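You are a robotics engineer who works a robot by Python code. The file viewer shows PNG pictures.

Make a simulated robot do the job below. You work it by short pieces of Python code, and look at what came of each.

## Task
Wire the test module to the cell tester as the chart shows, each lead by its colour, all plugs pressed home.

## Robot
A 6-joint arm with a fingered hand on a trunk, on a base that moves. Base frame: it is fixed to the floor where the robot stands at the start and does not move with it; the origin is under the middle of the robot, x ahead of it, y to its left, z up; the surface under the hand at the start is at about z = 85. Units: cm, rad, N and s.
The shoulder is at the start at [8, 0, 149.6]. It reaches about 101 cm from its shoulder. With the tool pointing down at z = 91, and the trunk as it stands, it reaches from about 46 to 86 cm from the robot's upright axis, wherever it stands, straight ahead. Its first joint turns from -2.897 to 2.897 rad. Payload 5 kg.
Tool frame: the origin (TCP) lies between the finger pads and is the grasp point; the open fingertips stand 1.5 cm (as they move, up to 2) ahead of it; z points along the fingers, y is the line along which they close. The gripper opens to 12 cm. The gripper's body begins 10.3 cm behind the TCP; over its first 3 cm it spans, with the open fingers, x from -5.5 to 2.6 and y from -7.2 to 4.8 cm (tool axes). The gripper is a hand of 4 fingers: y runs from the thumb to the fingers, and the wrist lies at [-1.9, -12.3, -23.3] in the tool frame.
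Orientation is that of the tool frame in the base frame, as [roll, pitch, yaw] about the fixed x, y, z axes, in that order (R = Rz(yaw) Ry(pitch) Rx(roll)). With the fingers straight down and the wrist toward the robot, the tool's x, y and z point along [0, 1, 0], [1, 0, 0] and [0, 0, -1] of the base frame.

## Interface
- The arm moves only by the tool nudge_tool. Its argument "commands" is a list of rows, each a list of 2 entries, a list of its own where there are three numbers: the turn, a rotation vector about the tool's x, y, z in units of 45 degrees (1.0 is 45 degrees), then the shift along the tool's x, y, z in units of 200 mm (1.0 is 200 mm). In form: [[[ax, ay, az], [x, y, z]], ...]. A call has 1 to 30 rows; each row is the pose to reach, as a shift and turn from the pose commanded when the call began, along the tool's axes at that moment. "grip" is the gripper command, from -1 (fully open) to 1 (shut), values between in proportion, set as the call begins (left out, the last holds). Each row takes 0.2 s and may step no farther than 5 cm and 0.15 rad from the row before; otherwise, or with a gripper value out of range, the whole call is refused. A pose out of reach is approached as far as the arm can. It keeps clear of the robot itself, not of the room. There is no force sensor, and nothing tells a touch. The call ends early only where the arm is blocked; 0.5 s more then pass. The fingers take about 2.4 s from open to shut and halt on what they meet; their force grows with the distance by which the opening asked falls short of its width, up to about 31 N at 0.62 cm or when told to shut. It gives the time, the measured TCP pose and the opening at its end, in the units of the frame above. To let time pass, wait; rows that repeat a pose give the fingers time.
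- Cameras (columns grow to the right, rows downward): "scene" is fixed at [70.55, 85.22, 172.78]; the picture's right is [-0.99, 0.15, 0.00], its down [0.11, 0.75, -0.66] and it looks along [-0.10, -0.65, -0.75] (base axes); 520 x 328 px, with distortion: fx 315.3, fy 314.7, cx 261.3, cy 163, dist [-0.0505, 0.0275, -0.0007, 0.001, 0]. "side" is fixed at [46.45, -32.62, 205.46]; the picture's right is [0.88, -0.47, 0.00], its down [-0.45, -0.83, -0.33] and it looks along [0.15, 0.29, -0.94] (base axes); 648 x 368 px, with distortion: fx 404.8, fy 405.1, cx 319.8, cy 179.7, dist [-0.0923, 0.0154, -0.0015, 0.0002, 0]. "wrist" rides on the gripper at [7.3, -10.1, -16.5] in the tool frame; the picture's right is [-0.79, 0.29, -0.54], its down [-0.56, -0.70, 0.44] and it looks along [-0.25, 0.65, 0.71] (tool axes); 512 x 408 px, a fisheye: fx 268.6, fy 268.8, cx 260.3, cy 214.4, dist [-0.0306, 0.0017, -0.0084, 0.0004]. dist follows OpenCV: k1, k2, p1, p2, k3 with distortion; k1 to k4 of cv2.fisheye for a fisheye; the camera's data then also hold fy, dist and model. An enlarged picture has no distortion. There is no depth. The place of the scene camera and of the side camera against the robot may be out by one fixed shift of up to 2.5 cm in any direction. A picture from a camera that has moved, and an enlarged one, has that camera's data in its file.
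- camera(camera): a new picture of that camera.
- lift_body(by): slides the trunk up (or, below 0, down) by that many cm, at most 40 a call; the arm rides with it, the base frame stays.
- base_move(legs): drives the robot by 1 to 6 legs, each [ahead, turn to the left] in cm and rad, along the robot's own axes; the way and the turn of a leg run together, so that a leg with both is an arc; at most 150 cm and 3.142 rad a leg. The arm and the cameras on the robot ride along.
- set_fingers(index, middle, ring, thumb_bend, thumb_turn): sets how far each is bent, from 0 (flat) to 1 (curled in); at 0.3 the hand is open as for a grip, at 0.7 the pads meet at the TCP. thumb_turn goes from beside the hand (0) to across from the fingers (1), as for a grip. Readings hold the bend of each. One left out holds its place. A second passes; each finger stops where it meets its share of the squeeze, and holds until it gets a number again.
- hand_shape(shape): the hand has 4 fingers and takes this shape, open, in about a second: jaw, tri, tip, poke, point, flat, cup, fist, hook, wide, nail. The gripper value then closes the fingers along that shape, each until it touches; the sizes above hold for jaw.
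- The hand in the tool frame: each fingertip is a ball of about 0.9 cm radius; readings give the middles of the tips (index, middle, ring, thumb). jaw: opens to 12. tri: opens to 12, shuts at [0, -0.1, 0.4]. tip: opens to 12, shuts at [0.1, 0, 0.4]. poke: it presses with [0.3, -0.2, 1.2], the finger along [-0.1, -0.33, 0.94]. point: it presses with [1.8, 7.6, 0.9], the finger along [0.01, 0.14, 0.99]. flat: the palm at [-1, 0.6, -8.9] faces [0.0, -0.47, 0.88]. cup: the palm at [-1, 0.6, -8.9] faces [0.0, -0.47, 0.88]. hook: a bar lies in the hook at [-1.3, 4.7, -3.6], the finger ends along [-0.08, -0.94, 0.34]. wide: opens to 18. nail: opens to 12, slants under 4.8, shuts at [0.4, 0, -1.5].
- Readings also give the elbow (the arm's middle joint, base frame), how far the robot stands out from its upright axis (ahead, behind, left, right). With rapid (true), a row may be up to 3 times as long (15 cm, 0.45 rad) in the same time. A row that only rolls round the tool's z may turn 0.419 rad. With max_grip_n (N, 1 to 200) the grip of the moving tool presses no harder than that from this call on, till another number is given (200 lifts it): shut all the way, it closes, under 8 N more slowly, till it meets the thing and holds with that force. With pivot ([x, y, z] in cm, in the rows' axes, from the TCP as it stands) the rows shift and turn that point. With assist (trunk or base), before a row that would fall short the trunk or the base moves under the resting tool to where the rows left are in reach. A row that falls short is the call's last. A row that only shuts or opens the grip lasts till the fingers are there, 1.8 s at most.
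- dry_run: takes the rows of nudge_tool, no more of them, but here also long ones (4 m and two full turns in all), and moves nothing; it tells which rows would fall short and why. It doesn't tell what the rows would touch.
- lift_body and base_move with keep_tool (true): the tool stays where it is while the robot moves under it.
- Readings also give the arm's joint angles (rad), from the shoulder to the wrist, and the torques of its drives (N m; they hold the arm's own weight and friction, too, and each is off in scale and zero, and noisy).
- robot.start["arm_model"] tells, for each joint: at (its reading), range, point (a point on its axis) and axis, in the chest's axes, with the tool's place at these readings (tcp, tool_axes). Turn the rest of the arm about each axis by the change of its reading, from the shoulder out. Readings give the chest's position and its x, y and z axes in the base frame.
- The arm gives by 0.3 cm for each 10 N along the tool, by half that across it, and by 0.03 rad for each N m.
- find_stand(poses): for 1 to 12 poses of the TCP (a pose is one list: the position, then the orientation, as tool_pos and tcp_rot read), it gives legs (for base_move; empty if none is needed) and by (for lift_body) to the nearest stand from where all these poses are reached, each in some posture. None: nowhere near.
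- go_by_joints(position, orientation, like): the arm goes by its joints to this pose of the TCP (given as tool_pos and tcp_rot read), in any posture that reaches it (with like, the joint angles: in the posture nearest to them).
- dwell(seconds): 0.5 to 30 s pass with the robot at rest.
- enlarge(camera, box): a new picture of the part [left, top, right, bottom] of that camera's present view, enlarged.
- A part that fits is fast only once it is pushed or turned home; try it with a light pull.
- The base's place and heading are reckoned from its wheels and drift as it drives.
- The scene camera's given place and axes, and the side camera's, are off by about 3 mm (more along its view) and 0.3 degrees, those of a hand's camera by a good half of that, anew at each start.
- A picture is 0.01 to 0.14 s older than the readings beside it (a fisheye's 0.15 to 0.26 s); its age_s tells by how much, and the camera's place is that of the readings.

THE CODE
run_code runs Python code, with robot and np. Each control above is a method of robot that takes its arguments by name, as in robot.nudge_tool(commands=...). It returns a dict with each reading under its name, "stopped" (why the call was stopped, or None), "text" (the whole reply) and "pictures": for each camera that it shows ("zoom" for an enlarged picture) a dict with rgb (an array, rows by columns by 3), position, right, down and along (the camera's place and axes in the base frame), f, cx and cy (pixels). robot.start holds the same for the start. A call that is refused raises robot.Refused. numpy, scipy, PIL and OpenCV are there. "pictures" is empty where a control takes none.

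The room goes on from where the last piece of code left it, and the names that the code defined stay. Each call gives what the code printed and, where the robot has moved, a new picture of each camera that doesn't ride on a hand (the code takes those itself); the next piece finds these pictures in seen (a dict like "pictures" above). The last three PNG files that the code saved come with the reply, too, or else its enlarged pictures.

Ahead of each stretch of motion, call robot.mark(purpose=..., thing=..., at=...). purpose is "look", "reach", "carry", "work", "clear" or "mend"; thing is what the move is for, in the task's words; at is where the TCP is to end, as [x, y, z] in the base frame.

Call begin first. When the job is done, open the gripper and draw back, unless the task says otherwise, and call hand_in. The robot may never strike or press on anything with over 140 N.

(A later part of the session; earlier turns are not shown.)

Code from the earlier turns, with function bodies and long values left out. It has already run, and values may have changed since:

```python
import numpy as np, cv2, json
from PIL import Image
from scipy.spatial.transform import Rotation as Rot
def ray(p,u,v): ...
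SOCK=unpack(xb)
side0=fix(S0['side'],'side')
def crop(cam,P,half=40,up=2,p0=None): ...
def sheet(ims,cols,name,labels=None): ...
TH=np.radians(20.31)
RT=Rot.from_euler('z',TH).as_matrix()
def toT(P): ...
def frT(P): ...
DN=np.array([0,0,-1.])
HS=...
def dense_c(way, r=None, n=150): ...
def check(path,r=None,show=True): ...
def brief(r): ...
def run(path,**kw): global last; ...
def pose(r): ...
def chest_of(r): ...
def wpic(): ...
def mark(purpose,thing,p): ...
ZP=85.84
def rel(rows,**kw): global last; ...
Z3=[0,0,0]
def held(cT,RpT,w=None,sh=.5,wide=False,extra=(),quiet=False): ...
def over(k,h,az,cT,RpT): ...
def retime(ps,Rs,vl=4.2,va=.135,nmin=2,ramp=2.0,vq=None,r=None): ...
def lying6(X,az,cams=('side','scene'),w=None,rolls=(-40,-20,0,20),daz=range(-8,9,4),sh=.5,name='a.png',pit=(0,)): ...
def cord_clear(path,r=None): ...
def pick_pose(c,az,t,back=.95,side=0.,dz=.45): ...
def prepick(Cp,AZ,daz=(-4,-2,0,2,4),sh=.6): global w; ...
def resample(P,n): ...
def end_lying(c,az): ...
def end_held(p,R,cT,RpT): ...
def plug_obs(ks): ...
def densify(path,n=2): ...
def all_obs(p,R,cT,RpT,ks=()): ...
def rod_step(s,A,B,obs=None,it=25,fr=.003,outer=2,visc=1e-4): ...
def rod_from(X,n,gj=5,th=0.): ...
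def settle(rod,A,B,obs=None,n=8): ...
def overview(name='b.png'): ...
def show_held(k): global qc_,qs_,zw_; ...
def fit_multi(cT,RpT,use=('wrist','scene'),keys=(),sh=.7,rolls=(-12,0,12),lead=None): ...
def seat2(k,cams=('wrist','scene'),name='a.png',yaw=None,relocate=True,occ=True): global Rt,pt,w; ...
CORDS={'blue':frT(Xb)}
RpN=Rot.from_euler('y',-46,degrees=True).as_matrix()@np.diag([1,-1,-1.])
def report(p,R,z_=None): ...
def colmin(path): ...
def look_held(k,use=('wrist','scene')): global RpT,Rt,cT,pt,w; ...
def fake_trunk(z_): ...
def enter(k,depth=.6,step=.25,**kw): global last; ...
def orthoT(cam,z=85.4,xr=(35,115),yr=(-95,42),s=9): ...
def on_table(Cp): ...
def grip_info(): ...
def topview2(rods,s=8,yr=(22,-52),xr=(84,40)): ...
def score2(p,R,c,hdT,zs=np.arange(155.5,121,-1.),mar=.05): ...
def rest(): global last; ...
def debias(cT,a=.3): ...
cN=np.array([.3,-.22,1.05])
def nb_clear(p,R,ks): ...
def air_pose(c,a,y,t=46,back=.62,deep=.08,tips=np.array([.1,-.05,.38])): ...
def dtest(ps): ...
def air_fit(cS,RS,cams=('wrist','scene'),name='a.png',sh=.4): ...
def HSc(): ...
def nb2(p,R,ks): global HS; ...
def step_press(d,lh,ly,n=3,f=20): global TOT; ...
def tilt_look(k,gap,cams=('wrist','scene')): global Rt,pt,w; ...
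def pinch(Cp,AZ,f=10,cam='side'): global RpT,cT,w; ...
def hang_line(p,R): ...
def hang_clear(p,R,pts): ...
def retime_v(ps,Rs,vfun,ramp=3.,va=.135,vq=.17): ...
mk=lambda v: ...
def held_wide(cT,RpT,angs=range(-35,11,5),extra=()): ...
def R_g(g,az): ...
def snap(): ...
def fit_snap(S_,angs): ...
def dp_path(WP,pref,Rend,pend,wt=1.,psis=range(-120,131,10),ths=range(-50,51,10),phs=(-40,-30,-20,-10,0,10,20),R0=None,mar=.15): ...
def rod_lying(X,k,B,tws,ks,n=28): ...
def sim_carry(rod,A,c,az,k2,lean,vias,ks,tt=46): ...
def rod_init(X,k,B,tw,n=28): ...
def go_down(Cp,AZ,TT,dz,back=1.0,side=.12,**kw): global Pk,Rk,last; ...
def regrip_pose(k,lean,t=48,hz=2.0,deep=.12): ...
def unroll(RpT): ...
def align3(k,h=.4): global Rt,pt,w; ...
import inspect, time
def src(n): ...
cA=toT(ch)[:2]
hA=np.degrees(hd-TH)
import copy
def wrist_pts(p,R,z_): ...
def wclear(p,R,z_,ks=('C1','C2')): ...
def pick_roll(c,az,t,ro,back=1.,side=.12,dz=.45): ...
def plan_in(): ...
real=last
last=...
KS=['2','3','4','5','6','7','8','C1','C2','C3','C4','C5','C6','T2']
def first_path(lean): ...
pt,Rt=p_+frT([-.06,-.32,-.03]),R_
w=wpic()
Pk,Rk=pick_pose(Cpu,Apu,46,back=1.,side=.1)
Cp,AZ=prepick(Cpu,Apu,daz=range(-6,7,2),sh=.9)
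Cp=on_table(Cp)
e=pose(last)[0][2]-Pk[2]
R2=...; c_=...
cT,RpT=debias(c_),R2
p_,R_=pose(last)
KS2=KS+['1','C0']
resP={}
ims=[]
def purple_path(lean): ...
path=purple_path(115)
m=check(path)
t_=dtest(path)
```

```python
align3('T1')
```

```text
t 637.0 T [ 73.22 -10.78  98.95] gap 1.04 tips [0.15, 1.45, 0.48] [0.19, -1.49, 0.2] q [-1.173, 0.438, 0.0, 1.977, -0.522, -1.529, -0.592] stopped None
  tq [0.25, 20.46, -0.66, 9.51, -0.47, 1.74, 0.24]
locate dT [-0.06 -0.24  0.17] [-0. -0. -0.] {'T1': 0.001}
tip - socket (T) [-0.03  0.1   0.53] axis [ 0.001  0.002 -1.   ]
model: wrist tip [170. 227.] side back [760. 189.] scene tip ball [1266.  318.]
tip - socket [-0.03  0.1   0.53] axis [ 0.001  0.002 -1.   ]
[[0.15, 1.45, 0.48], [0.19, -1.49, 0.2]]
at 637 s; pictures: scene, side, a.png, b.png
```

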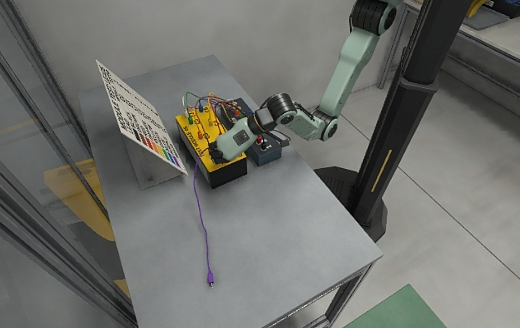

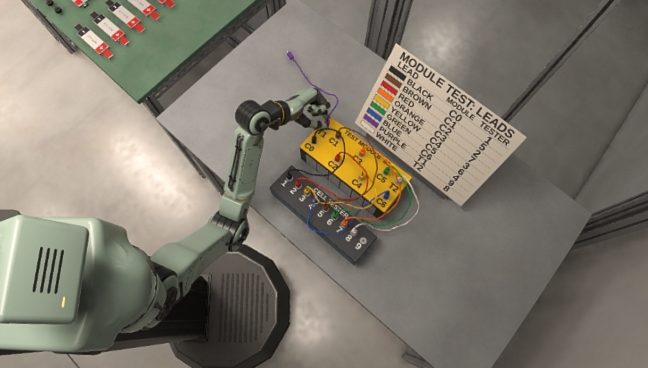

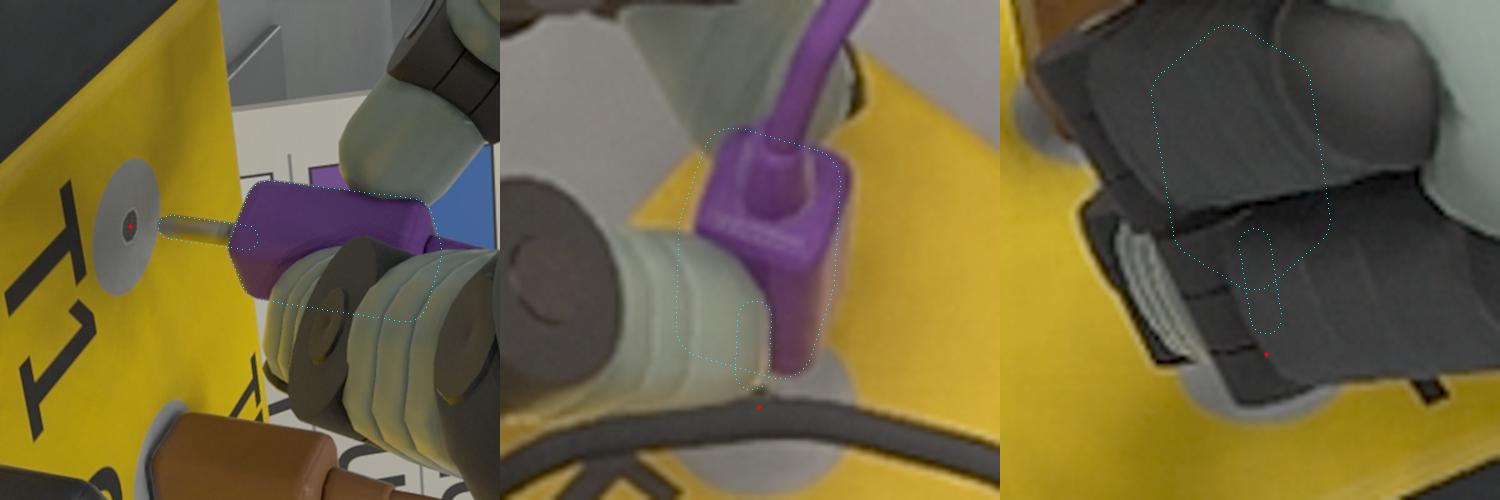

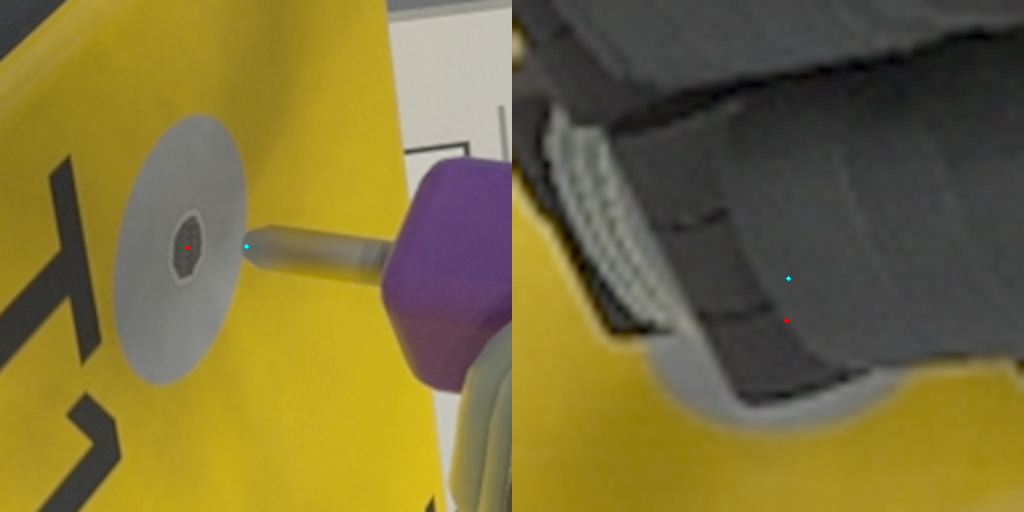

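```python
cT,RpT=fit_multi(cT,RpT,('wrist','side'),rolls=(0,),sh=.3); show_held('T1')
```

```text
multi c [ 0.32 -0.15  1.18] pitch 44.8 yaw -2.4 roll -0.3 rms 0.63 key err []
tip - socket (T) [0.06 0.04 0.47] axis [-0.008  0.004 -1.   ]
model: wrist tip [173. 226.] side back [757. 187.] scene tip ball [1262.  316.]
at 637 s; pictures: a.png
```

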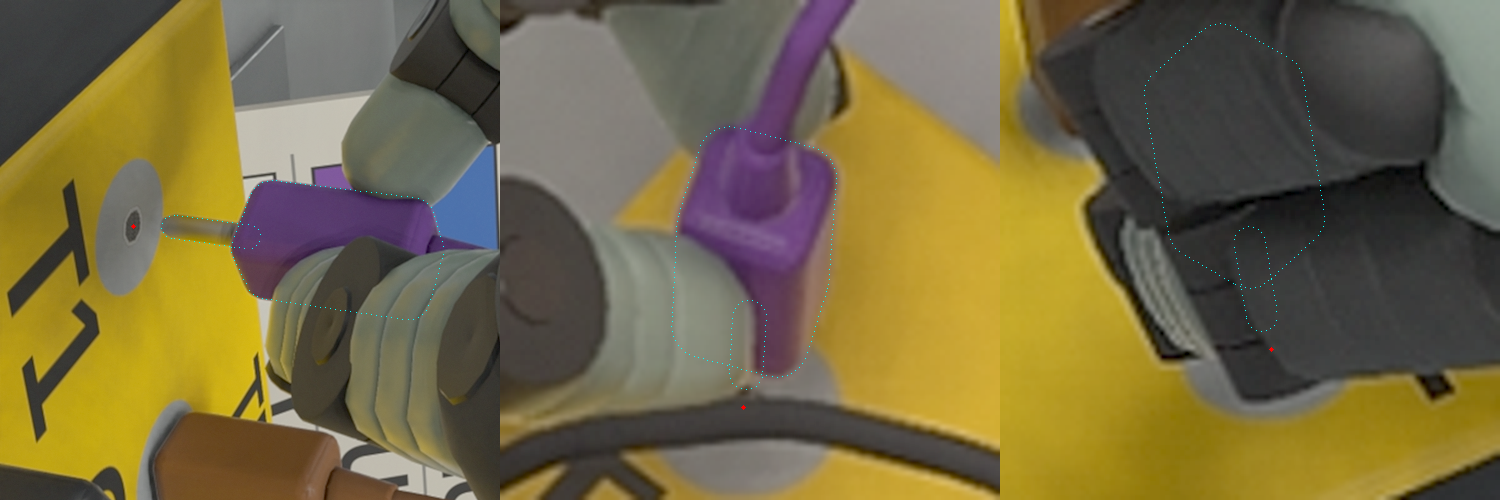

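```python
enter('T1',.7); TOT=np.zeros(3); step_press(.45,-.12,-.12,f=14); tilt_look('T1',.65,('wrist','side'))
```

```text
t 639.1 T [ 73.33 -10.79  98.04] gap 1.13 tips [0.19, 1.26, 0.52] [0.04, -1.49, 0.31] q [-1.176, 0.415, 0.0, 1.972, -0.531, -1.496, -0.576] stopped None
t 640.0 T [ 72.97 -11.04  97.53] gap 1.2 tips [0.37, 1.32, 0.42] [0.22, -1.34, 0.31] q [-1.175, 0.405, 0.0, 1.974, -0.527, -1.487, -0.574] stopped None
  tq [1.1, 16.54, -0.57, 7.43, -0.23, 0.63, 0.29]
[0.69, 16.61, -0.68, 7.21, -0.26, 0.51, 0.24] [[0.37, 1.32, 0.42], [0.22, -1.34, 0.31]]
gap 0.40 yaw 27 top leans (x,y) -0.021 0.013 shift [0.02 0.01] rms 0.50
tip - socket [-0.07  0.04 -1.12] axis [ 0.002  0.    -1.   ]
at 641 s; pictures: scene, side, a.png, b.png
```

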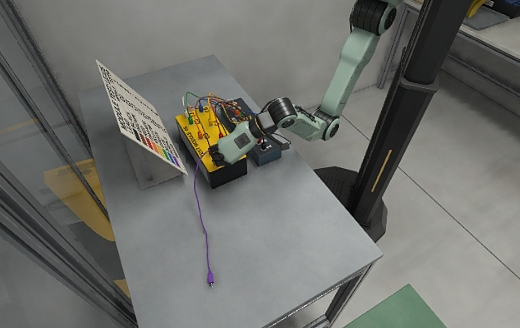

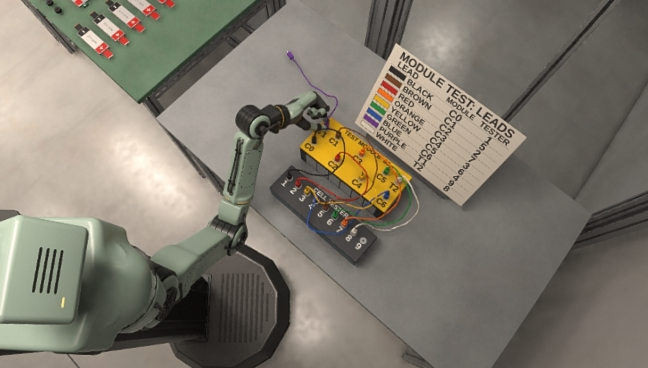

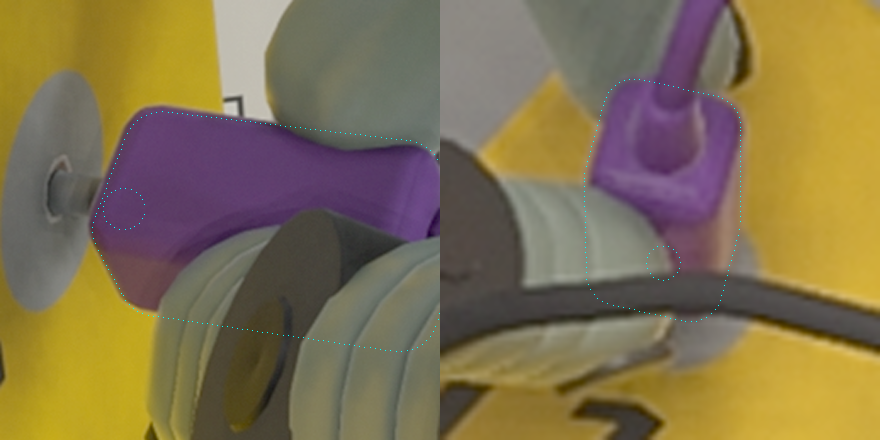

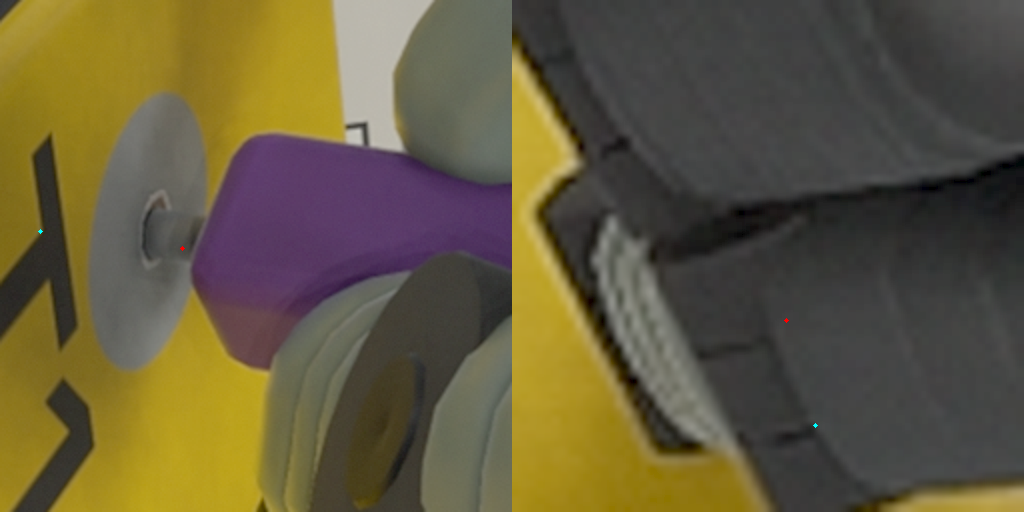

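```python
def seat3(k,off,cams=('wrist',),**kw):
    global w,pt,Rt
    p_,R_=pose(last); pt,Rt=p_+frT(off),R_; w=wpic(); return seat2(k,cams,relocate=False,**kw)
step_press(1.4,-.17,-.15,n=5,f=17); g=seat3('T1',(-.06,-.24,.17))
```

```text
t 641.9 T [ 73.12 -10.96  96.77] gap 1.14 tips [0.26, 1.22, 0.53] [-0.05, -1.29, 0.24] q [-1.173, 0.387, 0.0, 1.967, -0.527, -1.456, -0.559] stopped None
  tq [3.55, 9.36, -0.71, 2.8, -0.08, -1.59, 0.27]
[2.91, 9.97, -0.67, 2.88, 0.02, -1.86, 0.33] [[0.26, 1.22, 0.53], [0.16, -1.37, 0.31]]
seat T1 wrist gap 0.03 yaw 26 rms 0.46 score 0.98
at 642 s; pictures: scene, side, a.png
```

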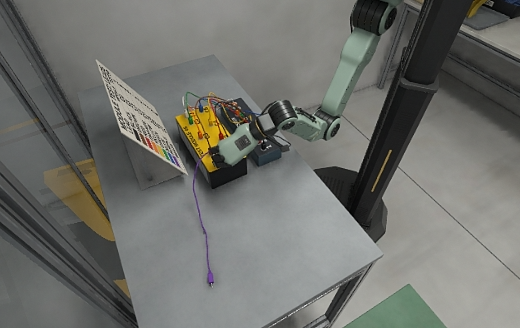

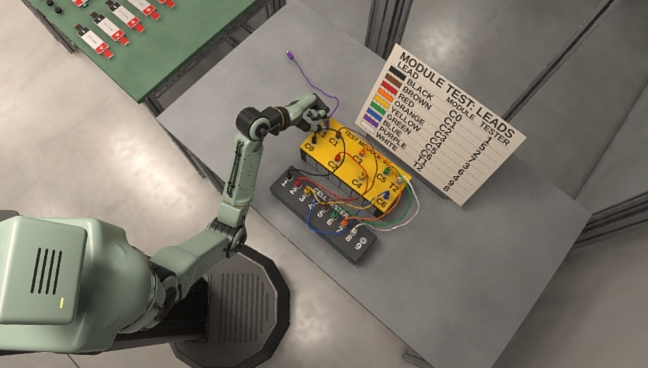

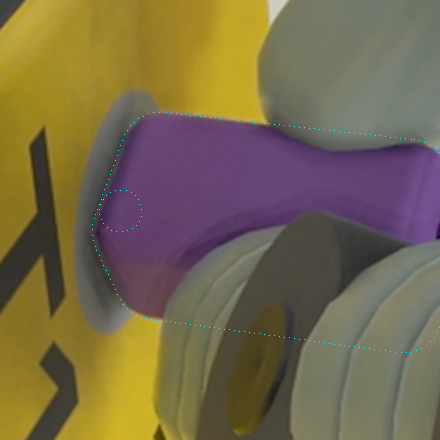

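```python
def pull3(k,d,off,cams=('wrist',)):
    mark('work','light pull on the plug in '+k,SOCK[k]+[0,0,2.2])
    rel([(Z3,Rt.T@(-TOT*a-DN*d*b)) for a,b in ((.3,.25),(.65,.55),(1,.82),(1,1))],grip=1,max_grip_n=10)
    return seat3(k,off,cams)
pull3('T1',1.3,(-.06,-.24,.17))
o_,d_=ray(side0,290.5,55.5); Xf=o_+d_*(ZP-o_[2])/d_[2]; print(toT(Xf))
xf=lying6(Xf,55,daz=range(-20,21,4),sh=1.2,name='c.png')
cv2.imwrite('b.png',cv2.cvtColor(np.hstack([orthoT('side',xr=(55,105),yr=(-20,35),s=11),orthoT('scene',xr=(55,105),yr=(-20,35),s=11)]),cv2.COLOR_RGB2BGR))
Cf=xf[:3].copy(); Cf[2]=ZP; Af=np.degrees(xf[3]-TH)
v=pick_pose(Cf,Af,46,back=1.); print(score2(*v,cA,hA),report(*v))
```

```text
t 643.7 T [ 73.23 -10.86  97.21] gap 1.08 tips [0.41, 1.28, 0.51] [0.27, -1.5, 0.33] q [-1.175, 0.405, 0.0, 1.962, -0.529, -1.482, -0.569] stopped None
  tq [0.17, 22.12, -0.67, 10.91, -0.52, 2.32, 0.13]
seat T1 wrist gap 0.19 yaw 25 rms 0.36 score 0.99
[89.806 19.546 85.84 ]
  T [89.78 19.61 85.81] az 75.3 pitch -3.8 roll -2.7 rms 0.57 sc 0.83
  T [89.78 19.61 85.81] az 75.3 pitch -3.8 roll -2.8 rms 0.58 sc 0.83
  T [89.79 19.63 85.83] az 72.5 pitch 3.3 roll -2.0 rms 0.66 sc 0.85
123-135 q [-1.18  0.77  0.    0.87  0.21 -0.68  0.79] m 0.41 col 10.9 {'table': 0.7, 'mod': 10.4, 'tes': 18.7, 'chart': 19.7, 'arm': 4.8}{'blue': 29.5, 'white': 38.2, 'green': 33.8, 'orange': 24.9, 'brown': 16.0, 'red': 21.3, 'yellow': 26.5, 'black': 12.8}
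at 644 s; pictures: scene, side, a.png, c.png, b.png
```

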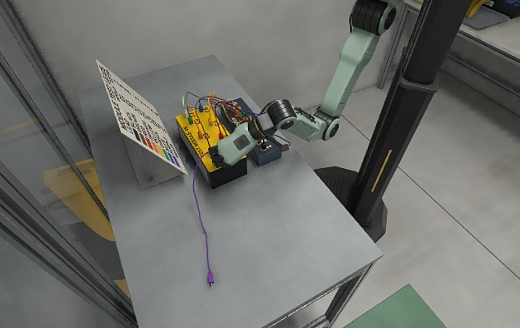

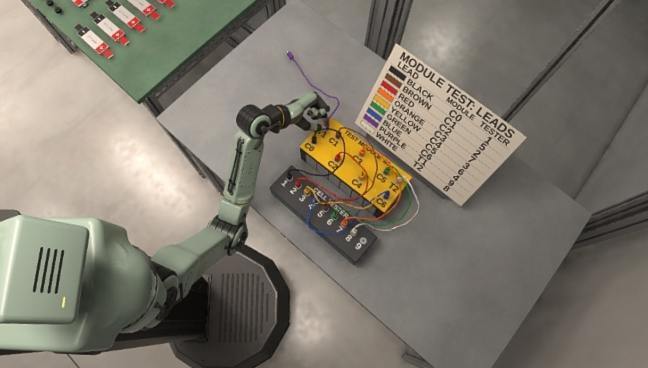

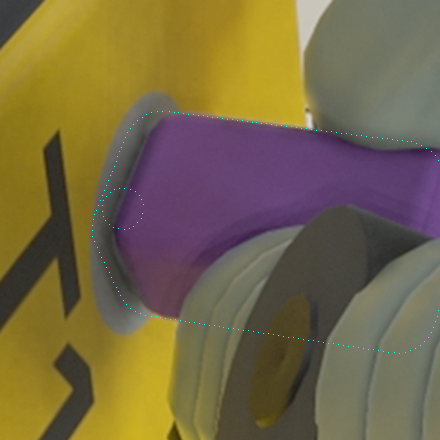

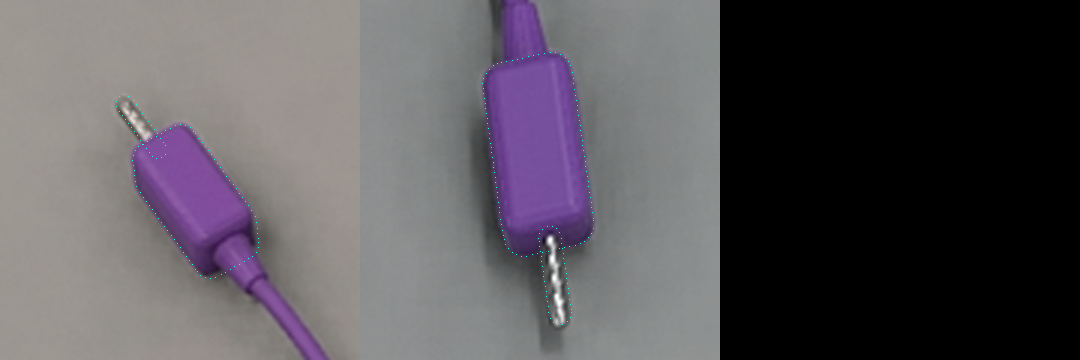

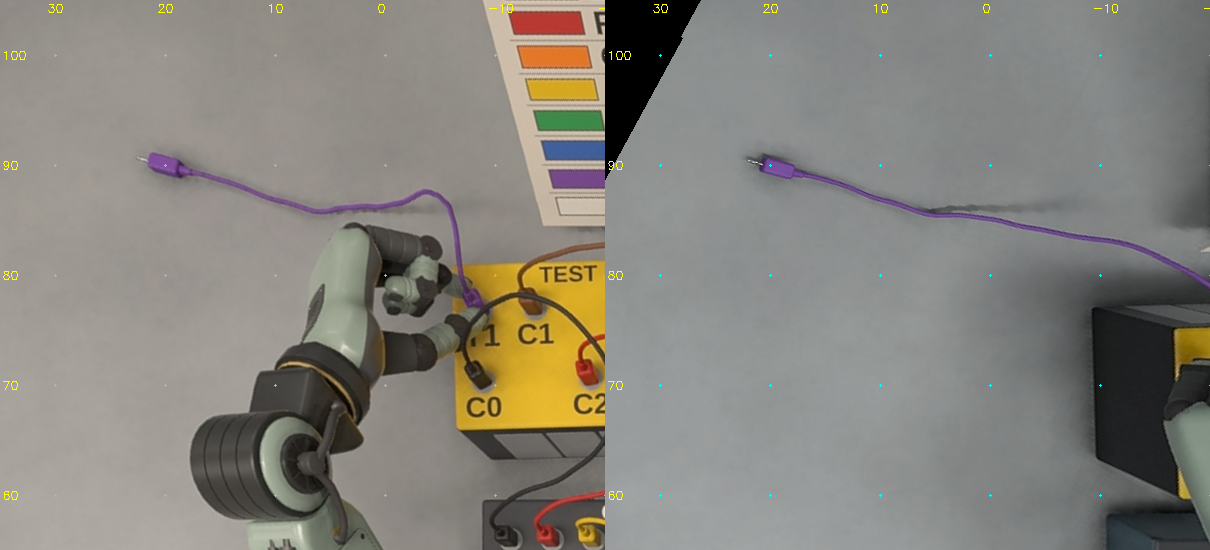

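```python
CORDS['purple']=resample(np.array([(73.2,-11.7,98.7),(74,-11.5,101),(77,-10.5,101.8),(81,-9,99),(84,-6,93.5),(85,-1,88.5),(85.7,5,85.6),(87,11,85.4),(89,17,85.8)]),30)[0]@RT.T
Af=74.; p_,R_=pose(last); Pk,Rk=pick_pose(Cf,Af,46,back=1.,side=.1); pre=Pk-Rk[:,2]*1.6+[0,0,1.2]; pa=Pk+frT((-1.6,-2,5.5))
V=dp_path([(75,0,102.5),(82,10,99)],[(18,-22),(-3,18)],Rk,pa,psis=range(-50,61,10))
ps,Rs=dense_c([(p_-R_[:,2]*2.6+[0,0,.1],R_)]+V+[(pa,Rk),(pre,Rk)],n=300); path=retime(ps,Rs,vl=4.2,va=.148,vq=.22,ramp=2.5); m=check(path); cord_clear(path); print(colmin(path),dtest(path))
print([min(v for k,v in wclear(p,R,chest_of(last)[0][2],('C0','T1')).items() if k!='m') for p,R in path])
for z_ in (142,146,150,154):
    for l in (160,170,180,190):
        v=over('9',-1.4,l,cN,RpN); print(z_,l,report(*v,z_)[:62],nb2(*v,['8','7']))
print(toT(CORDS['white']).round(1).tolist())
```

```text
(75, 0, 102.5) (10, -20, -20) [-1.24  0.52  0.    1.96 -0.38 -1.5  -0.14]
   (82, 10, 99) (0, 20, -10) [-1.17  0.68  0.    1.57 -0.02 -1.37  0.48]
rows 16 joint margin 0.44 at 2 max dq 0.16 {'table': 3.0, 'mod': 2.6, 'tes': 12.8, 'chart': 11.9, 'arm': 4.1} q end [-1.17  0.75  0.    0.99  0.17 -0.77  0.84]
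  cord black [2, 3, 5, 8, 11, 11, 10, 9, 9, 8, 7, 7, 6, 6, 6, 6]
  cord purple [1, 2, 4, 6, 9, 11, 11, 12, 12, 12, 12, 10, 7, 5, 3, 2]
9.4 every row is in reach
[9.74, 11.82, 14.47, 15.61, 16.16, 16.42, 16.46, 16.23, 15.93, 15.25, 13.88, 12.12, 10.57, 9.53, 9.55, 9.3]
142 160 q [ 0.04  0.06  0.    1.92  0.93 -1.64 -2.13] m 0.37 col 9.1 { {'8': -0.53, '7': 2.18}
142 170 q [ 0.07  0.13  0.    1.82  0.99 -1.78 -2.25] m 0.23 col 10.1  {'8': -0.19, '7': 2.55}
142 180 q [ 0.07  0.21  0.    1.72  1.03 -1.91 -2.37] m 0.10 col 11.1  {'8': 0.17, '7': 3.1}
142 190 q [ 0.07  0.3   0.    1.6   1.04 -2.02 -2.49] m -0.02 col 12.2 {'8': 0.52, '7': 3.7}
146 160 q [ 0.04  0.03  0.    1.83  0.93 -1.57 -2.23] m 0.44 col 8.7 { {'8': -0.53, '7': 2.18}
146 170 q [ 0.07  0.11  0.    1.73  0.97 -1.71 -2.35] m 0.29 col 9.8 { {'8': -0.19, '7': 2.55}
146 180 q [ 0.07  0.2   0.    1.62  1.   -1.85 -2.47] m 0.16 col 10.9  {'8': 0.17, '7': 3.1}
146 190 q [ 0.07  0.28  0.    1.51  0.99 -1.97 -2.59] m 0.04 col 12.0  {'8': 0.52, '7': 3.7}
150 160 q [ 0.04  0.02  0.    1.72  0.93 -1.5  -2.32] m 0.51 col 8.6 { {'8': -0.53, '7': 2.18}
150 170 q [ 0.07  0.1   0.    1.63  0.96 -1.65 -2.45] m 0.36 col 9.7 { {'8': -0.19, '7': 2.55}
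150 180 q [ 0.07  0.19  0.    1.52  0.97 -1.78 -2.57] m 0.22 col 10.8  {'8': 0.17, '7': 3.1}
150 190 q [ 0.07  0.28  0.    1.4   0.96 -1.9  -2.69] m 0.11 col 11.9  {'8': 0.52, '7': 3.7}
154 160 q [ 0.04  0.02  0.    1.6   0.94 -1.43 -2.41] m 0.58 col 8.6 { {'8': -0.53, '7': 2.18}
154 170 q [ 0.07  0.1   0.    1.51  0.96 -1.58 -2.54] m 0.43 col 9.7 { {'8': -0.19, '7': 2.55}
154 180 q [ 0.07  0.19  0.    1.39  0.95 -1.71 -2.67] m 0.29 col 10.8  {'8': 0.17, '7': 3.1}
154 190 q [ 0.07  0.28  0.    1.27  0.93 -1.83 -2.8 ] m 0.18 col 12.0  {'8': 0.52, '7': 3.7}
[[54.8, -38.3, 94.6], [55.1, -38.4, 96.0], [55.7, -38.7, 96.3], [56.4, -39.1, 95.8], [57.2, -39.6, 95.0], [57.8, -40.0, 94.2], [58.3, -40.4, 93.3], [58.7, -40.7, 92.5], [59.1, -41.2, 91.7], [59.5, -41.7, 90.9], [60.0, -42.3, 90.2], [60.6, -43.0, 89.5], [61.2, -43.6, 88.9], [61.9, -44.3, 88.4], [62.6, -44.9, 88.1], [63.5, -45.5, 87.9], [64.4, -46.1, 87.8], [65.3, -46.6, 87.9], [66.2, -47.1, 88.2], [67.1, -47.5, 88.5], [68.0, -47.9, 89.0], [68.7, -48.2, 89.7], [69.4, -48.3, 90.5], [69.9, -48.4, 91.4], [70.4, -48.3, 92.3], [70.9, -48.2, 93.3], [71.4, -48.0, 94.2], [71.8, -47.8, 95.1], [72.1, -47.3, 96.1], [72.3, -46.8, 96.9], [72.4, -46.1, 97.7], [72.5, -45.3, 98.4], [72.7, -44.5, 99.1], [72.9, -43.7, 99.7], [73.1, -42.8, 100.3], [73.3, -42.0, 100.9], [73.5, -41.0, 101.2], [73.8, -40.0, 101.1], [74.0, -39.0, 100.5], [74.1, -38.5, 99.7], [74.1, -38.6, 98.5]]
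at 644 s; pictures: scene, side
```

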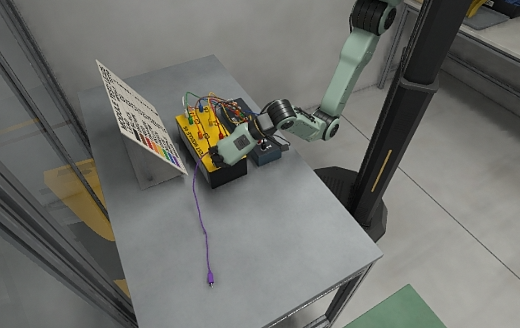

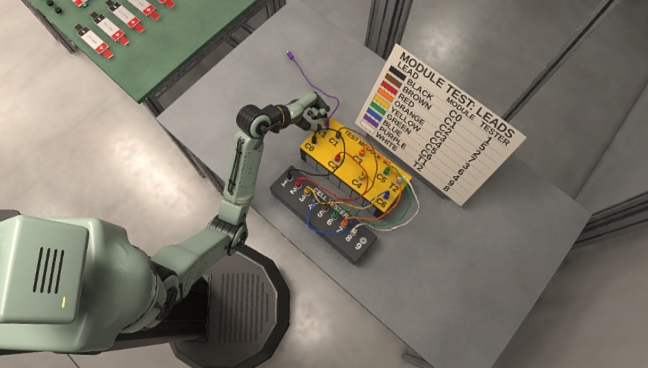

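```python
mark('clear','purple lead, plug in T1',path[2][0]); run([(p_-[0,0,.15],R_)]*2,grip=.55,max_grip_n=8)
mark('reach','purple lead, free plug',Pk); run(path); rest(); print(last['joint torques'])
Cp,AZ=prepick(Cf,Af,daz=range(-6,7,2),sh=.9); print(toT(on_table(Cp)),toT(Cf))
seat2('T1',('scene','side'),name='b.png',yaw=TH+np.radians(26),relocate=False,occ=False)
```

```text
t 644.5 T [ 73.21 -10.8   97.22] gap 1.63 tips [0.21, 1.53, 0.4] [0.17, -1.75, 0.3] q [-1.176, 0.403, 0.0, 1.963, -0.531, -1.478, -0.565] stopped None
  err [-0.02  0.06  0.16] [ 0.001 -0.005  0.001]
t 648.1 T [89.25 17.48 88.59] gap 2.78 tips [0.12, 2.19, 0.46] [-0.07, -2.42, 0.3] q [-1.173, 0.747, 0.0, 0.99, 0.182, -0.768, 0.838] stopped None
  err [-0.04 -0.03 -0.01] [ 0.005  0.007 -0.001]
[0.01, 27.85, -0.67, 11.73, 0.42, 1.73, 0.05]
lying T [89.9  19.83 85.7 ] az 75.1 rms 0.65 score 0.81
[89.806 19.784 85.84 ] [89.781 19.612 85.84 ]
seat T1 scene gap -0.01 yaw 23 rms 0.61 score 0.99
seat T1 side gap -0.02 yaw 28 rms 0.68 score 0.90
at 649 s; pictures: scene, side, a.png, b.png
```

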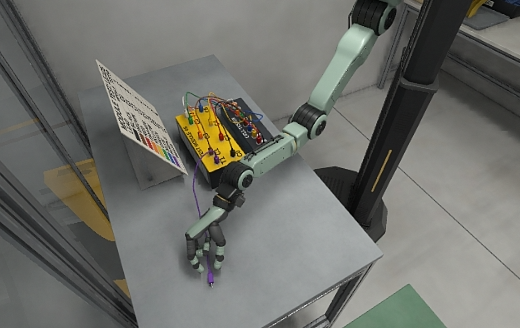

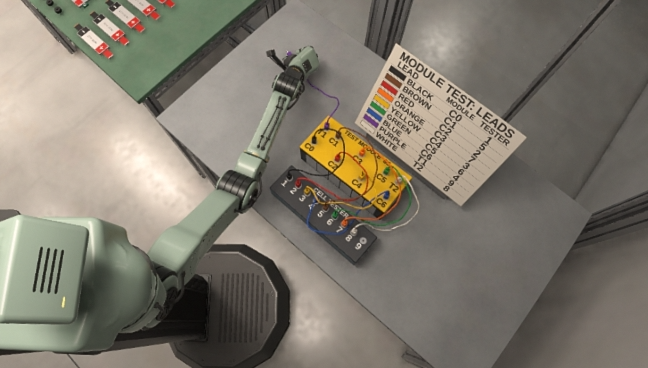

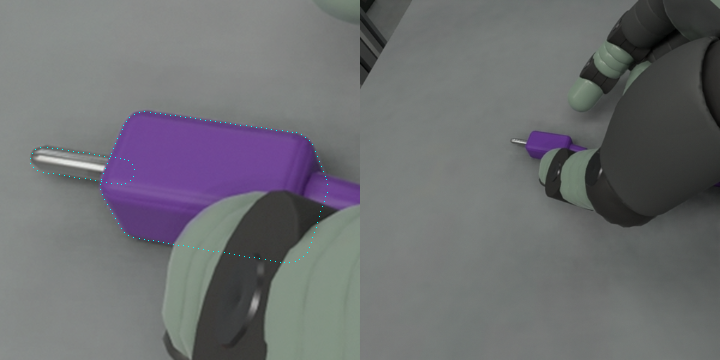

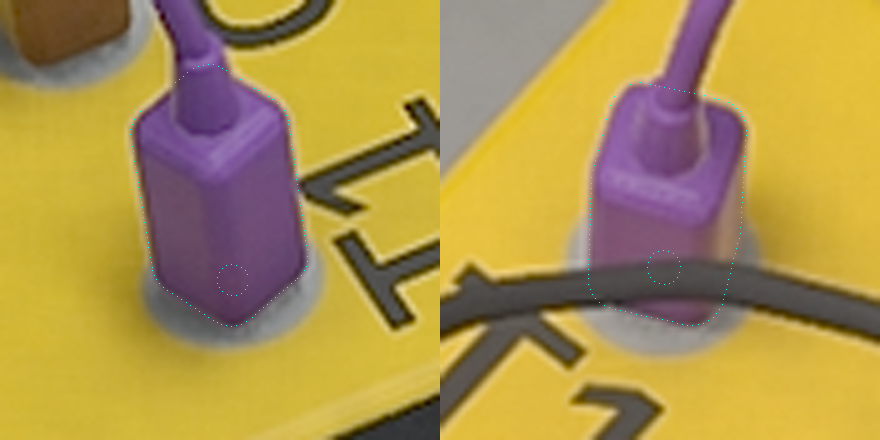

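```python
Cp=on_table(Cp); go_down(Cp,AZ,47,.43,back=.97,side=.05); e=pose(last)[0][2]-Pk[2]; print(e)
if e<.25:
    p_,R_=pose(last); rel([(Z3,R_.T@np.array([0,0,max(0,e-.12)]))]*2,grip=1,max_grip_n=10); rest(); brief(last); print(last['joint torques'])
    S1=snap(); c_,R2,im=fit_snap(S1,(40,48)); q=crop('scene',p_,44,5); sheet([im,q['rgb'][:510,:510]],2,'a.png')
```

```text
t 649.8 T [89.79 18.8  86.5 ] gap 2.84 tips [0.12, 2.19, 0.46] [0.09, -2.46, 0.41] q [-1.182, 0.777, 0.0, 0.857, 0.236, -0.656, 0.775] stopped None
  err [ 0.18 -0.03  0.23] [ 0.001 -0.006  0.004]
  tq [-0.02, 26.38, -0.72, 10.49, 0.27, 1.26, 0.01]
0.22999999999998977
t 650.7 T [89.76 18.81 86.51] gap 1.14 tips [0.19, 1.61, 0.5] [0.14, -1.63, 0.38] q [-1.182, 0.777, 0.0, 0.862, 0.232, -0.66, 0.778] stopped None
  tq [0.46, 27.55, -0.79, 10.92, 0.32, 1.56, -0.01]
t 651.2 T [89.77 18.81 86.48] gap 1.17 tips [0.23, 1.41, 0.44] [0.14, -1.44, 0.33] q [-1.182, 0.777, 0.0, 0.86, 0.232, -0.658, 0.778] stopped None
[0.51, 28.23, -0.46, 10.52, 0.4, 1.58, 0.04]
t 651.2 [0.14 0.05 1.55] pitch 46.2 yaw 2.3 roll 1.2 rms 0.71 sc 0.75 tips [[-0.56, -1.51, 0.62], [-0.82, 1.33, 0.58]]
at 651 s; pictures: scene, side, a.png
```

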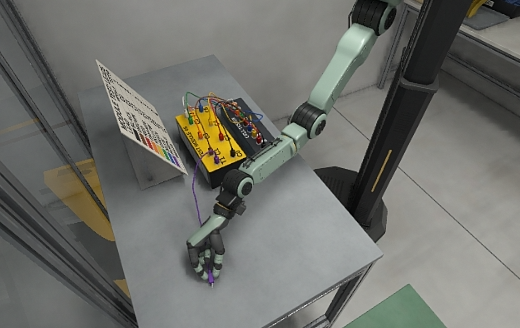

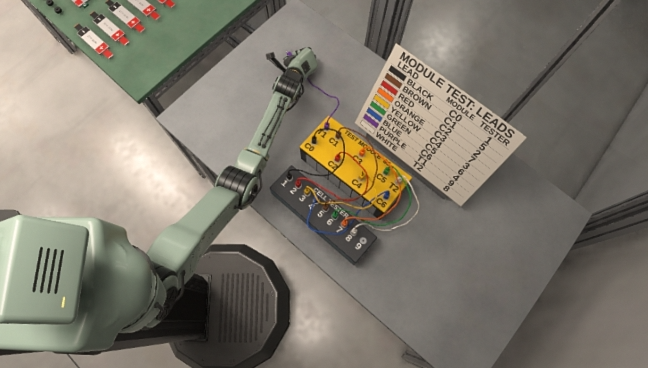

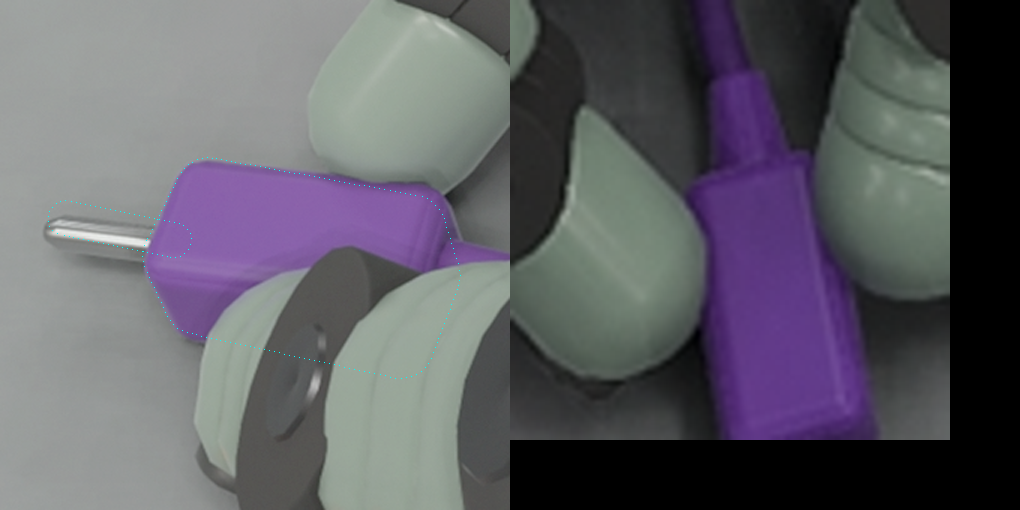

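```python
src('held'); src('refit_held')
w=wpic(); p_,R_=pose(last); c2,R3,im=held(np.array([.19,.01,1.36]),RpT,w); print(c2,((np.array(last['fingertips'])[[0,3]]-debias(c2))@R3).round(2)); Image.fromarray(im).save('a.png')
```

```text
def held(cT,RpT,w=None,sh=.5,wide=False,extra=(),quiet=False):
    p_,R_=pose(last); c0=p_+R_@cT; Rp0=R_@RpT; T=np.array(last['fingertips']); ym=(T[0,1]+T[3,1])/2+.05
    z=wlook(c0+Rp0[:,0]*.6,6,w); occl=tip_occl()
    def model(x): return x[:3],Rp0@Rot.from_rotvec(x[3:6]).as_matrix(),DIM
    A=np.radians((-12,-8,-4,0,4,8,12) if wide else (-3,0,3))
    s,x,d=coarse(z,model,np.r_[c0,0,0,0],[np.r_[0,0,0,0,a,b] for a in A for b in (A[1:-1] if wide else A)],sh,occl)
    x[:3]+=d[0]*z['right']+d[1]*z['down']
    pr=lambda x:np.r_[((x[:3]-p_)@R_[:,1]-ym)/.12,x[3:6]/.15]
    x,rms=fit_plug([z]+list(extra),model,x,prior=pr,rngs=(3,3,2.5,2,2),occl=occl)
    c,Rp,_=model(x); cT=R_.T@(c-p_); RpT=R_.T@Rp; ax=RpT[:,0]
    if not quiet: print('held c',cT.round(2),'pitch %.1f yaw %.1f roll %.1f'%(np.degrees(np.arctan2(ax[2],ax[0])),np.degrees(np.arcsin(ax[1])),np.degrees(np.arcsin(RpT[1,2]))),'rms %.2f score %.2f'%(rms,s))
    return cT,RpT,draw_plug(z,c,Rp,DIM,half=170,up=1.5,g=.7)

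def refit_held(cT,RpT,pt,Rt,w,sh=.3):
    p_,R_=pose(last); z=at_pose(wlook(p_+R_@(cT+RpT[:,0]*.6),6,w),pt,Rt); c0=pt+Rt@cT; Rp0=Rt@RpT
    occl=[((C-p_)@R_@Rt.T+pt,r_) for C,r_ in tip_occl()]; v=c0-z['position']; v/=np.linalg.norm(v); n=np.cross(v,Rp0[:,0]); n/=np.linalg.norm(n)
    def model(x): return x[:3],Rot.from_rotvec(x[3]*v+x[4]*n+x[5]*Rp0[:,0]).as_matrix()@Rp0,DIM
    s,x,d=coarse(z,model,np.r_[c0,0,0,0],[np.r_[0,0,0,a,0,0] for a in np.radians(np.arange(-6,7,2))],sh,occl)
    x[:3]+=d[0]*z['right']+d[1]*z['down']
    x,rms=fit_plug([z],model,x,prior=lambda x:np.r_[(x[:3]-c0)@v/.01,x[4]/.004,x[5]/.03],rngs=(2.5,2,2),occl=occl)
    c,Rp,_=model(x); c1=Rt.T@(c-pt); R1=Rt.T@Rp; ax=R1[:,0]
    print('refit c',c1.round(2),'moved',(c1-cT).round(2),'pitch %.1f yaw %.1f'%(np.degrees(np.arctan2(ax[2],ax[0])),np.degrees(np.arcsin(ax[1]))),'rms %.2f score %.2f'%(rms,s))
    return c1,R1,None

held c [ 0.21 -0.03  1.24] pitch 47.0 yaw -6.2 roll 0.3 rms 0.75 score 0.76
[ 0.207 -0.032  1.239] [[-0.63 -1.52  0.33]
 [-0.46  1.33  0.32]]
at 651 s; pictures: a.png
```

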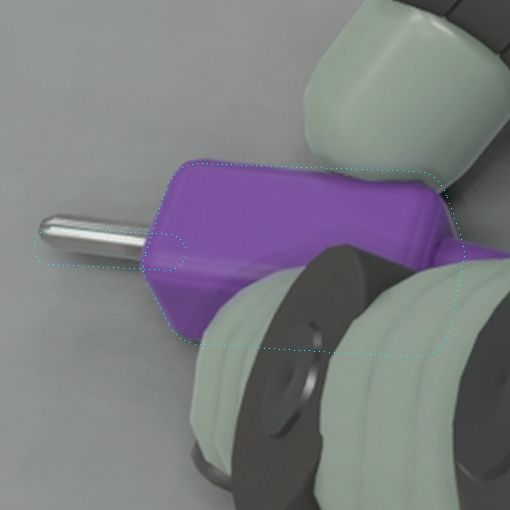

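```python
cT=debias(np.array([.19,.01,1.38])); RpT=Rot.from_rotvec([0,-np.radians(47),0]).as_matrix()@Rot.from_rotvec([0,0,np.radians(-1.5)]).as_matrix()@np.diag([1,-1,-1]); grip_info(); print(RpT[:,0])
PUR=CORDS.pop('purple',None); ZN=153.5; p0_,R0_=pose(last)
cobs=np.vstack([np.c_[resample(toT(C),44)[0],np.full(45,.55)] for C in CORDS.values()]); KS3=KS2
def plan9(WP,pref,lean=189):
    pe,Re=over('9',1.8,lean,cT,RpT); pa=pe+frT((-.3,-1.,5.))
    V=dp_path(WP,pref,Re,pa,psis=range(-30,131,10))
    ps,Rs=dense_c(V+[(pa,Re),(pe,Re)],n=300); path=retime(ps,Rs,vl=4.,va=.14,vq=.2,ramp=3); m=check(path); cord_clear(path); print(colmin(path)); return path,m
def sim9(path):
    rod,A=copy.deepcopy(resP[120][0]),resP[120][1]; settle(rod,A,end_held(p0_,R0_,cT,RpT),plug_obs(KS3),n=4); hist=[]
    seq=[(p0_+[0,0,d],R0_) for d in np.linspace(0,ZN-chest_of(real)[0][2],9)]+path+[over('9',-1.4,189,cT,RpT)]
    for p,R in densify(seq,3):
        rod.step(A,end_held(p,R,cT,RpT),np.vstack([all_obs(p,R,cT,RpT,KS3),cobs]),outer=1); L=np.linalg.norm(np.diff(rod.X,axis=0),axis=1).sum(); hist.append((rod.X.copy(),L,np.degrees(rod.th)))
    return hist
def sideview(rods,s=8):
    u=np.array([-18.4,-30.2]); u/=np.linalg.norm(u); im=np.full((416,640,3),235,np.uint8); f=lambda P:(int(((P[:2]-[73.2,-11.7])@u+38)*s),int((134-P[2])*s))
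    for C in CORDS.values():
        for P in toT(C): cv2.circle(im,f(P),1,(150,150,150),-1)
    for X,c in zip(rods,((150,150,150),(0,150,0),(255,0,0),(0,0,255),(200,0,200),(255,128,0),(0,170,170),(120,70,20),(0,0,0))): cv2.polylines(im,[np.array([f(P) for P in X],np.int32)],False,c,2,cv2.LINE_AA)
    return im
real=last; last=fake_trunk(ZN)
try: path,m=plan9([(83,5,121),(72,-15,126),(60,-35,117)],[(10,25),(45,-5),(85,-35)])
finally: last=real
hist=sim9(path); print([round(h[1],2) for h in hist[::4]],[round(h[2]) for h in hist[::4]])
sel=[hist[i][0] for i in np.linspace(22,len(hist)-1,9).astype(int)]
a_=topview2(sel,xr=(92,40),yr=(26,-54)); sheet([a_,sideview(sel)],2,'a.png')
```

```text
tips in plug frame [[-0.59, -1.52, 0.43], [-0.65, 1.33, 0.44]]
[ 0.682 -0.026  0.731]
   (83, 5, 121) (20, 30, -10) [-0.94  0.7   0.    1.38  0.56 -1.31  0.06]
   (72, -15, 126) (50, -10, -20) [-0.6   0.52  0.    1.92  0.79 -1.69 -0.78]
   (60, -35, 117) (70, -40, -10) [-0.11  0.26  0.    2.02  1.04 -1.8  -1.74]
rows 27 joint margin 0.02 at 23 max dq 0.18 {'table': 11.0, 'mod': 9.2, 'tes': 5.2, 'chart': 18.1, 'arm': 21.8} q end [ 0.07  0.28  0.    1.38  0.96 -1.9  -2.67]
  cord white [39, 38, 36, 35, 34, 33, 32, 31, 30, 29, 28, 28, 27, 27, 27, 25, 23, 21, 20, 18, 15, 12, 9, 5, 3, 1, 1]
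11.0
[np.float64(43.77), np.float64(43.52), np.float64(43.39), np.float64(43.32), np.float64(43.31), np.float64(43.34), np.float64(43.41), np.float64(43.32), np.float64(43.2), np.float64(43.13), np.float64(43.12), np.float64(43.12), np.float64(43.09), np.float64(42.98), np.float64(42.96), np.float64(43.08), np.float64(43.26), np.float64(43.51), np.float64(43.86), np.float64(44.3), np.float64(44.88), np.float64(45.65), np.float64(46.31), np.float64(46.24), np.float64(46.14), np.float64(45.77), np.float64(45.7), np.float64(45.54)] [34, 29, 26, 26, 30, 37, 46, 44, 39, 39, 45, 53, 61, 59, 46, 40, 36, 32, 26, 18, 3, 13, 46, 150, 181, 183, 176, 185]
at 651 s; pictures: a.png
```

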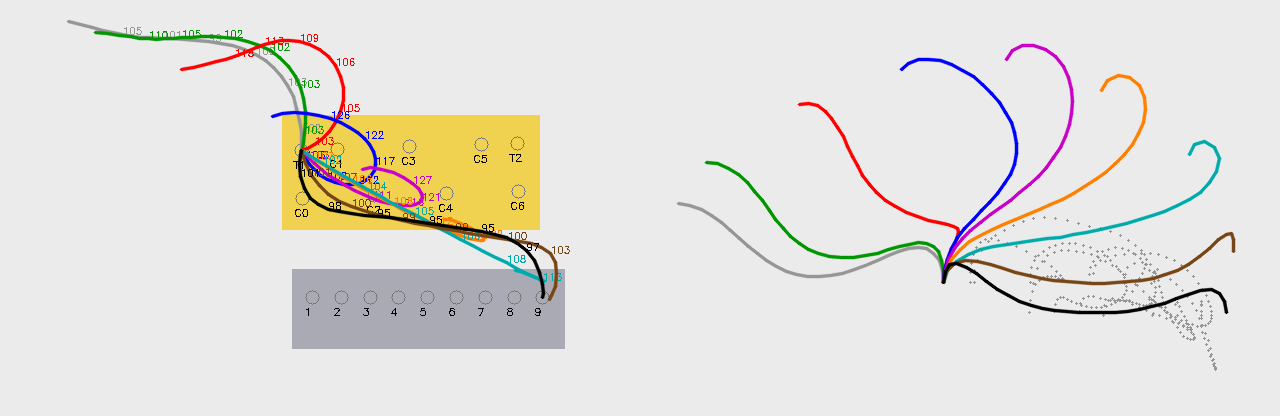

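```python
s_=inspect.getsource(rod_step).replace('def rod_step(','def rod_step_stiff(').replace('E+=.5*.6*((ln-l)**2).sum(); ge+=.6*(ln-l)[:,None]*t','E+=.5*5*((ln-l)**2).sum(); ge+=5*(ln-l)[:,None]*t').replace('Kb+.6*J.T@J','Kb+5*J.T@J')
exec(s_)
cobs=np.vstack([np.c_[resample(toT(C),44)[0]-[0,0,.7],np.full(45,1.0)] for C in CORDS.values()])
def plan9(WP,pref,lean=189):
    pe,Re=over('9',1.8,lean,cT,RpT); pa,Ra=over('9',5.6,lean-7,cT,RpT); pa=pa+frT((.2,-.3,0))
    V=dp_path(WP,pref,Ra,pa,psis=range(-30,131,10))
    ps,Rs=dense_c(V+[(pa,Ra),(pe,Re)],n=300); path=retime(ps,Rs,vl=4.,va=.14,vq=.2,ramp=3); m=check(path); cord_clear(path); print(colmin(path)); return path,m
def sim9(path):
    rod,A=copy.deepcopy(resP[120][0]),resP[120][1]; hist=[]
    for i in range(6): rod_step_stiff(rod,A,end_held(p0_,R0_,cT,RpT),plug_obs(KS3),it=40,visc=3e-5)
    seq=[(p0_+[0,0,d],R0_) for d in np.linspace(0,ZN-chest_of(real)[0][2],9)]+path+[over('9',-1.4,189,cT,RpT)]
    for p,R in densify(seq,4):
        B=end_held(p,R,cT,RpT); rod_step_stiff(rod,A,B,np.vstack([all_obs(p,R,cT,RpT,KS3),cobs]),outer=1,it=40); e=np.diff(rod.X,axis=0); ln=np.linalg.norm(e,axis=1)
        hist.append((rod.X.copy(),5*(ln-rod.l).mean(),np.degrees(rod.th),np.arccos(np.clip(-B[1]@e[-1]/ln[-1],-1,1))*2/rod.l))
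    return hist
ims=[]; P9={}
for nm,WP,pref in (('hi',[(83,5,120),(72,-15,124),(61,-34,115)],[(10,25),(45,-5),(85,-35)]),('lo',[(82,3,117),(71,-16,119),(60.5,-34,112)],[(10,25),(45,-5),(85,-35)])):
    last=fake_trunk(ZN)
    try: P9[nm],m=plan9(WP,pref)
    finally: last=real
    hist=sim9(P9[nm]); print('T',[round(float(h[1]),3) for h in hist[::8]],'\n curv',[round(float(h[3]),2) for h in hist[::8]],'\n tw',[round(h[2]) for h in hist[::8]])
    sel=[hist[i][0] for i in np.linspace(30,len(hist)-1,9).astype(int)]; ims+=[topview2(sel,xr=(92,40),yr=(26,-54)),sideview(sel)]
sheet(ims,2,'a.png')
```

```text
(83, 5, 120) (10, 30, 0) [-0.96  0.75  0.    1.32  0.45 -1.39  0.21]
   (72, -15, 124) (50, 0, -10) [-0.63  0.62  0.    1.77  0.73 -1.84 -0.67]
   (61, -34, 115) (80, -40, 0) [-0.19  0.26  0.    2.01  0.92 -1.83 -1.83]
rows 26 joint margin 0.11 at 25 max dq 0.20 {'table': 11.0, 'mod': 9.2, 'tes': 5.2, 'chart': 17.3, 'arm': 21.8} q end [ 0.07  0.28  0.    1.38  0.96 -1.9  -2.67]
  cord white [39, 38, 37, 36, 35, 34, 33, 32, 31, 30, 29, 28, 27, 27, 25, 22, 20, 19, 18, 15, 12, 8, 5, 2, 1, 1]
11.0
T [0.015, 0.006, 0.003, 0.003, 0.005, 0.001, -0.002, -0.001, -0.002, -0.004, -0.002, 0.004, 0.015, 0.037, 0.086, 0.089, 0.09, 0.088] 
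 curv [0.02, 0.09, 0.13, 0.16, 0.18, 0.2, 0.24, 0.25, 0.24, 0.22, 0.28, 0.34, 0.41, 0.48, 0.59, 0.55, 0.42, 0.46] 
 tw [39, 29, 27, 34, 48, 42, 39, 49, 60, 53, 47, 41, 29, 3, 32, 206, 234, 226]
   (82, 3, 117) (10, 30, 0) [-0.93  0.69  0.    1.34  0.47 -1.37  0.16]
   (71, -16, 119) (50, 0, -10) [-0.61  0.53  0.    1.76  0.73 -1.77 -0.75]
   (60.5, -34, 112) (80, -40, -10) [-0.12  0.27  0.    1.84  1.08 -1.84 -1.96]
rows 26 joint margin 0.11 at 21 max dq 0.19 {'table': 11.0, 'mod': 9.2, 'tes': 5.2, 'chart': 15.1, 'arm': 21.8} q end [ 0.07  0.28  0.    1.38  0.96 -1.9  -2.67]
  cord white [39, 37, 36, 35, 33, 32, 31, 30, 29, 28, 27, 27, 26, 24, 22, 20, 18, 17, 16, 13, 11, 8, 5, 2, 1, 1]
11.0
T [0.015, 0.006, 0.003, 0.003, 0.005, 0.001, -0.003, -0.003, -0.003, -0.004, -0.004, -0.001, 0.006, 0.021, 0.059, 0.084, 0.09, 0.088] 
 curv [0.02, 0.09, 0.13, 0.16, 0.18, 0.2, 0.23, 0.24, 0.22, 0.2, 0.24, 0.29, 0.34, 0.41, 0.52, 0.55, 0.42, 0.46] 
 tw [39, 29, 27, 34, 48, 38, 29, 34, 39, 37, 35, 34, 30, 22, 26, 195, 235, 226]
at 651 s; pictures: a.png
```

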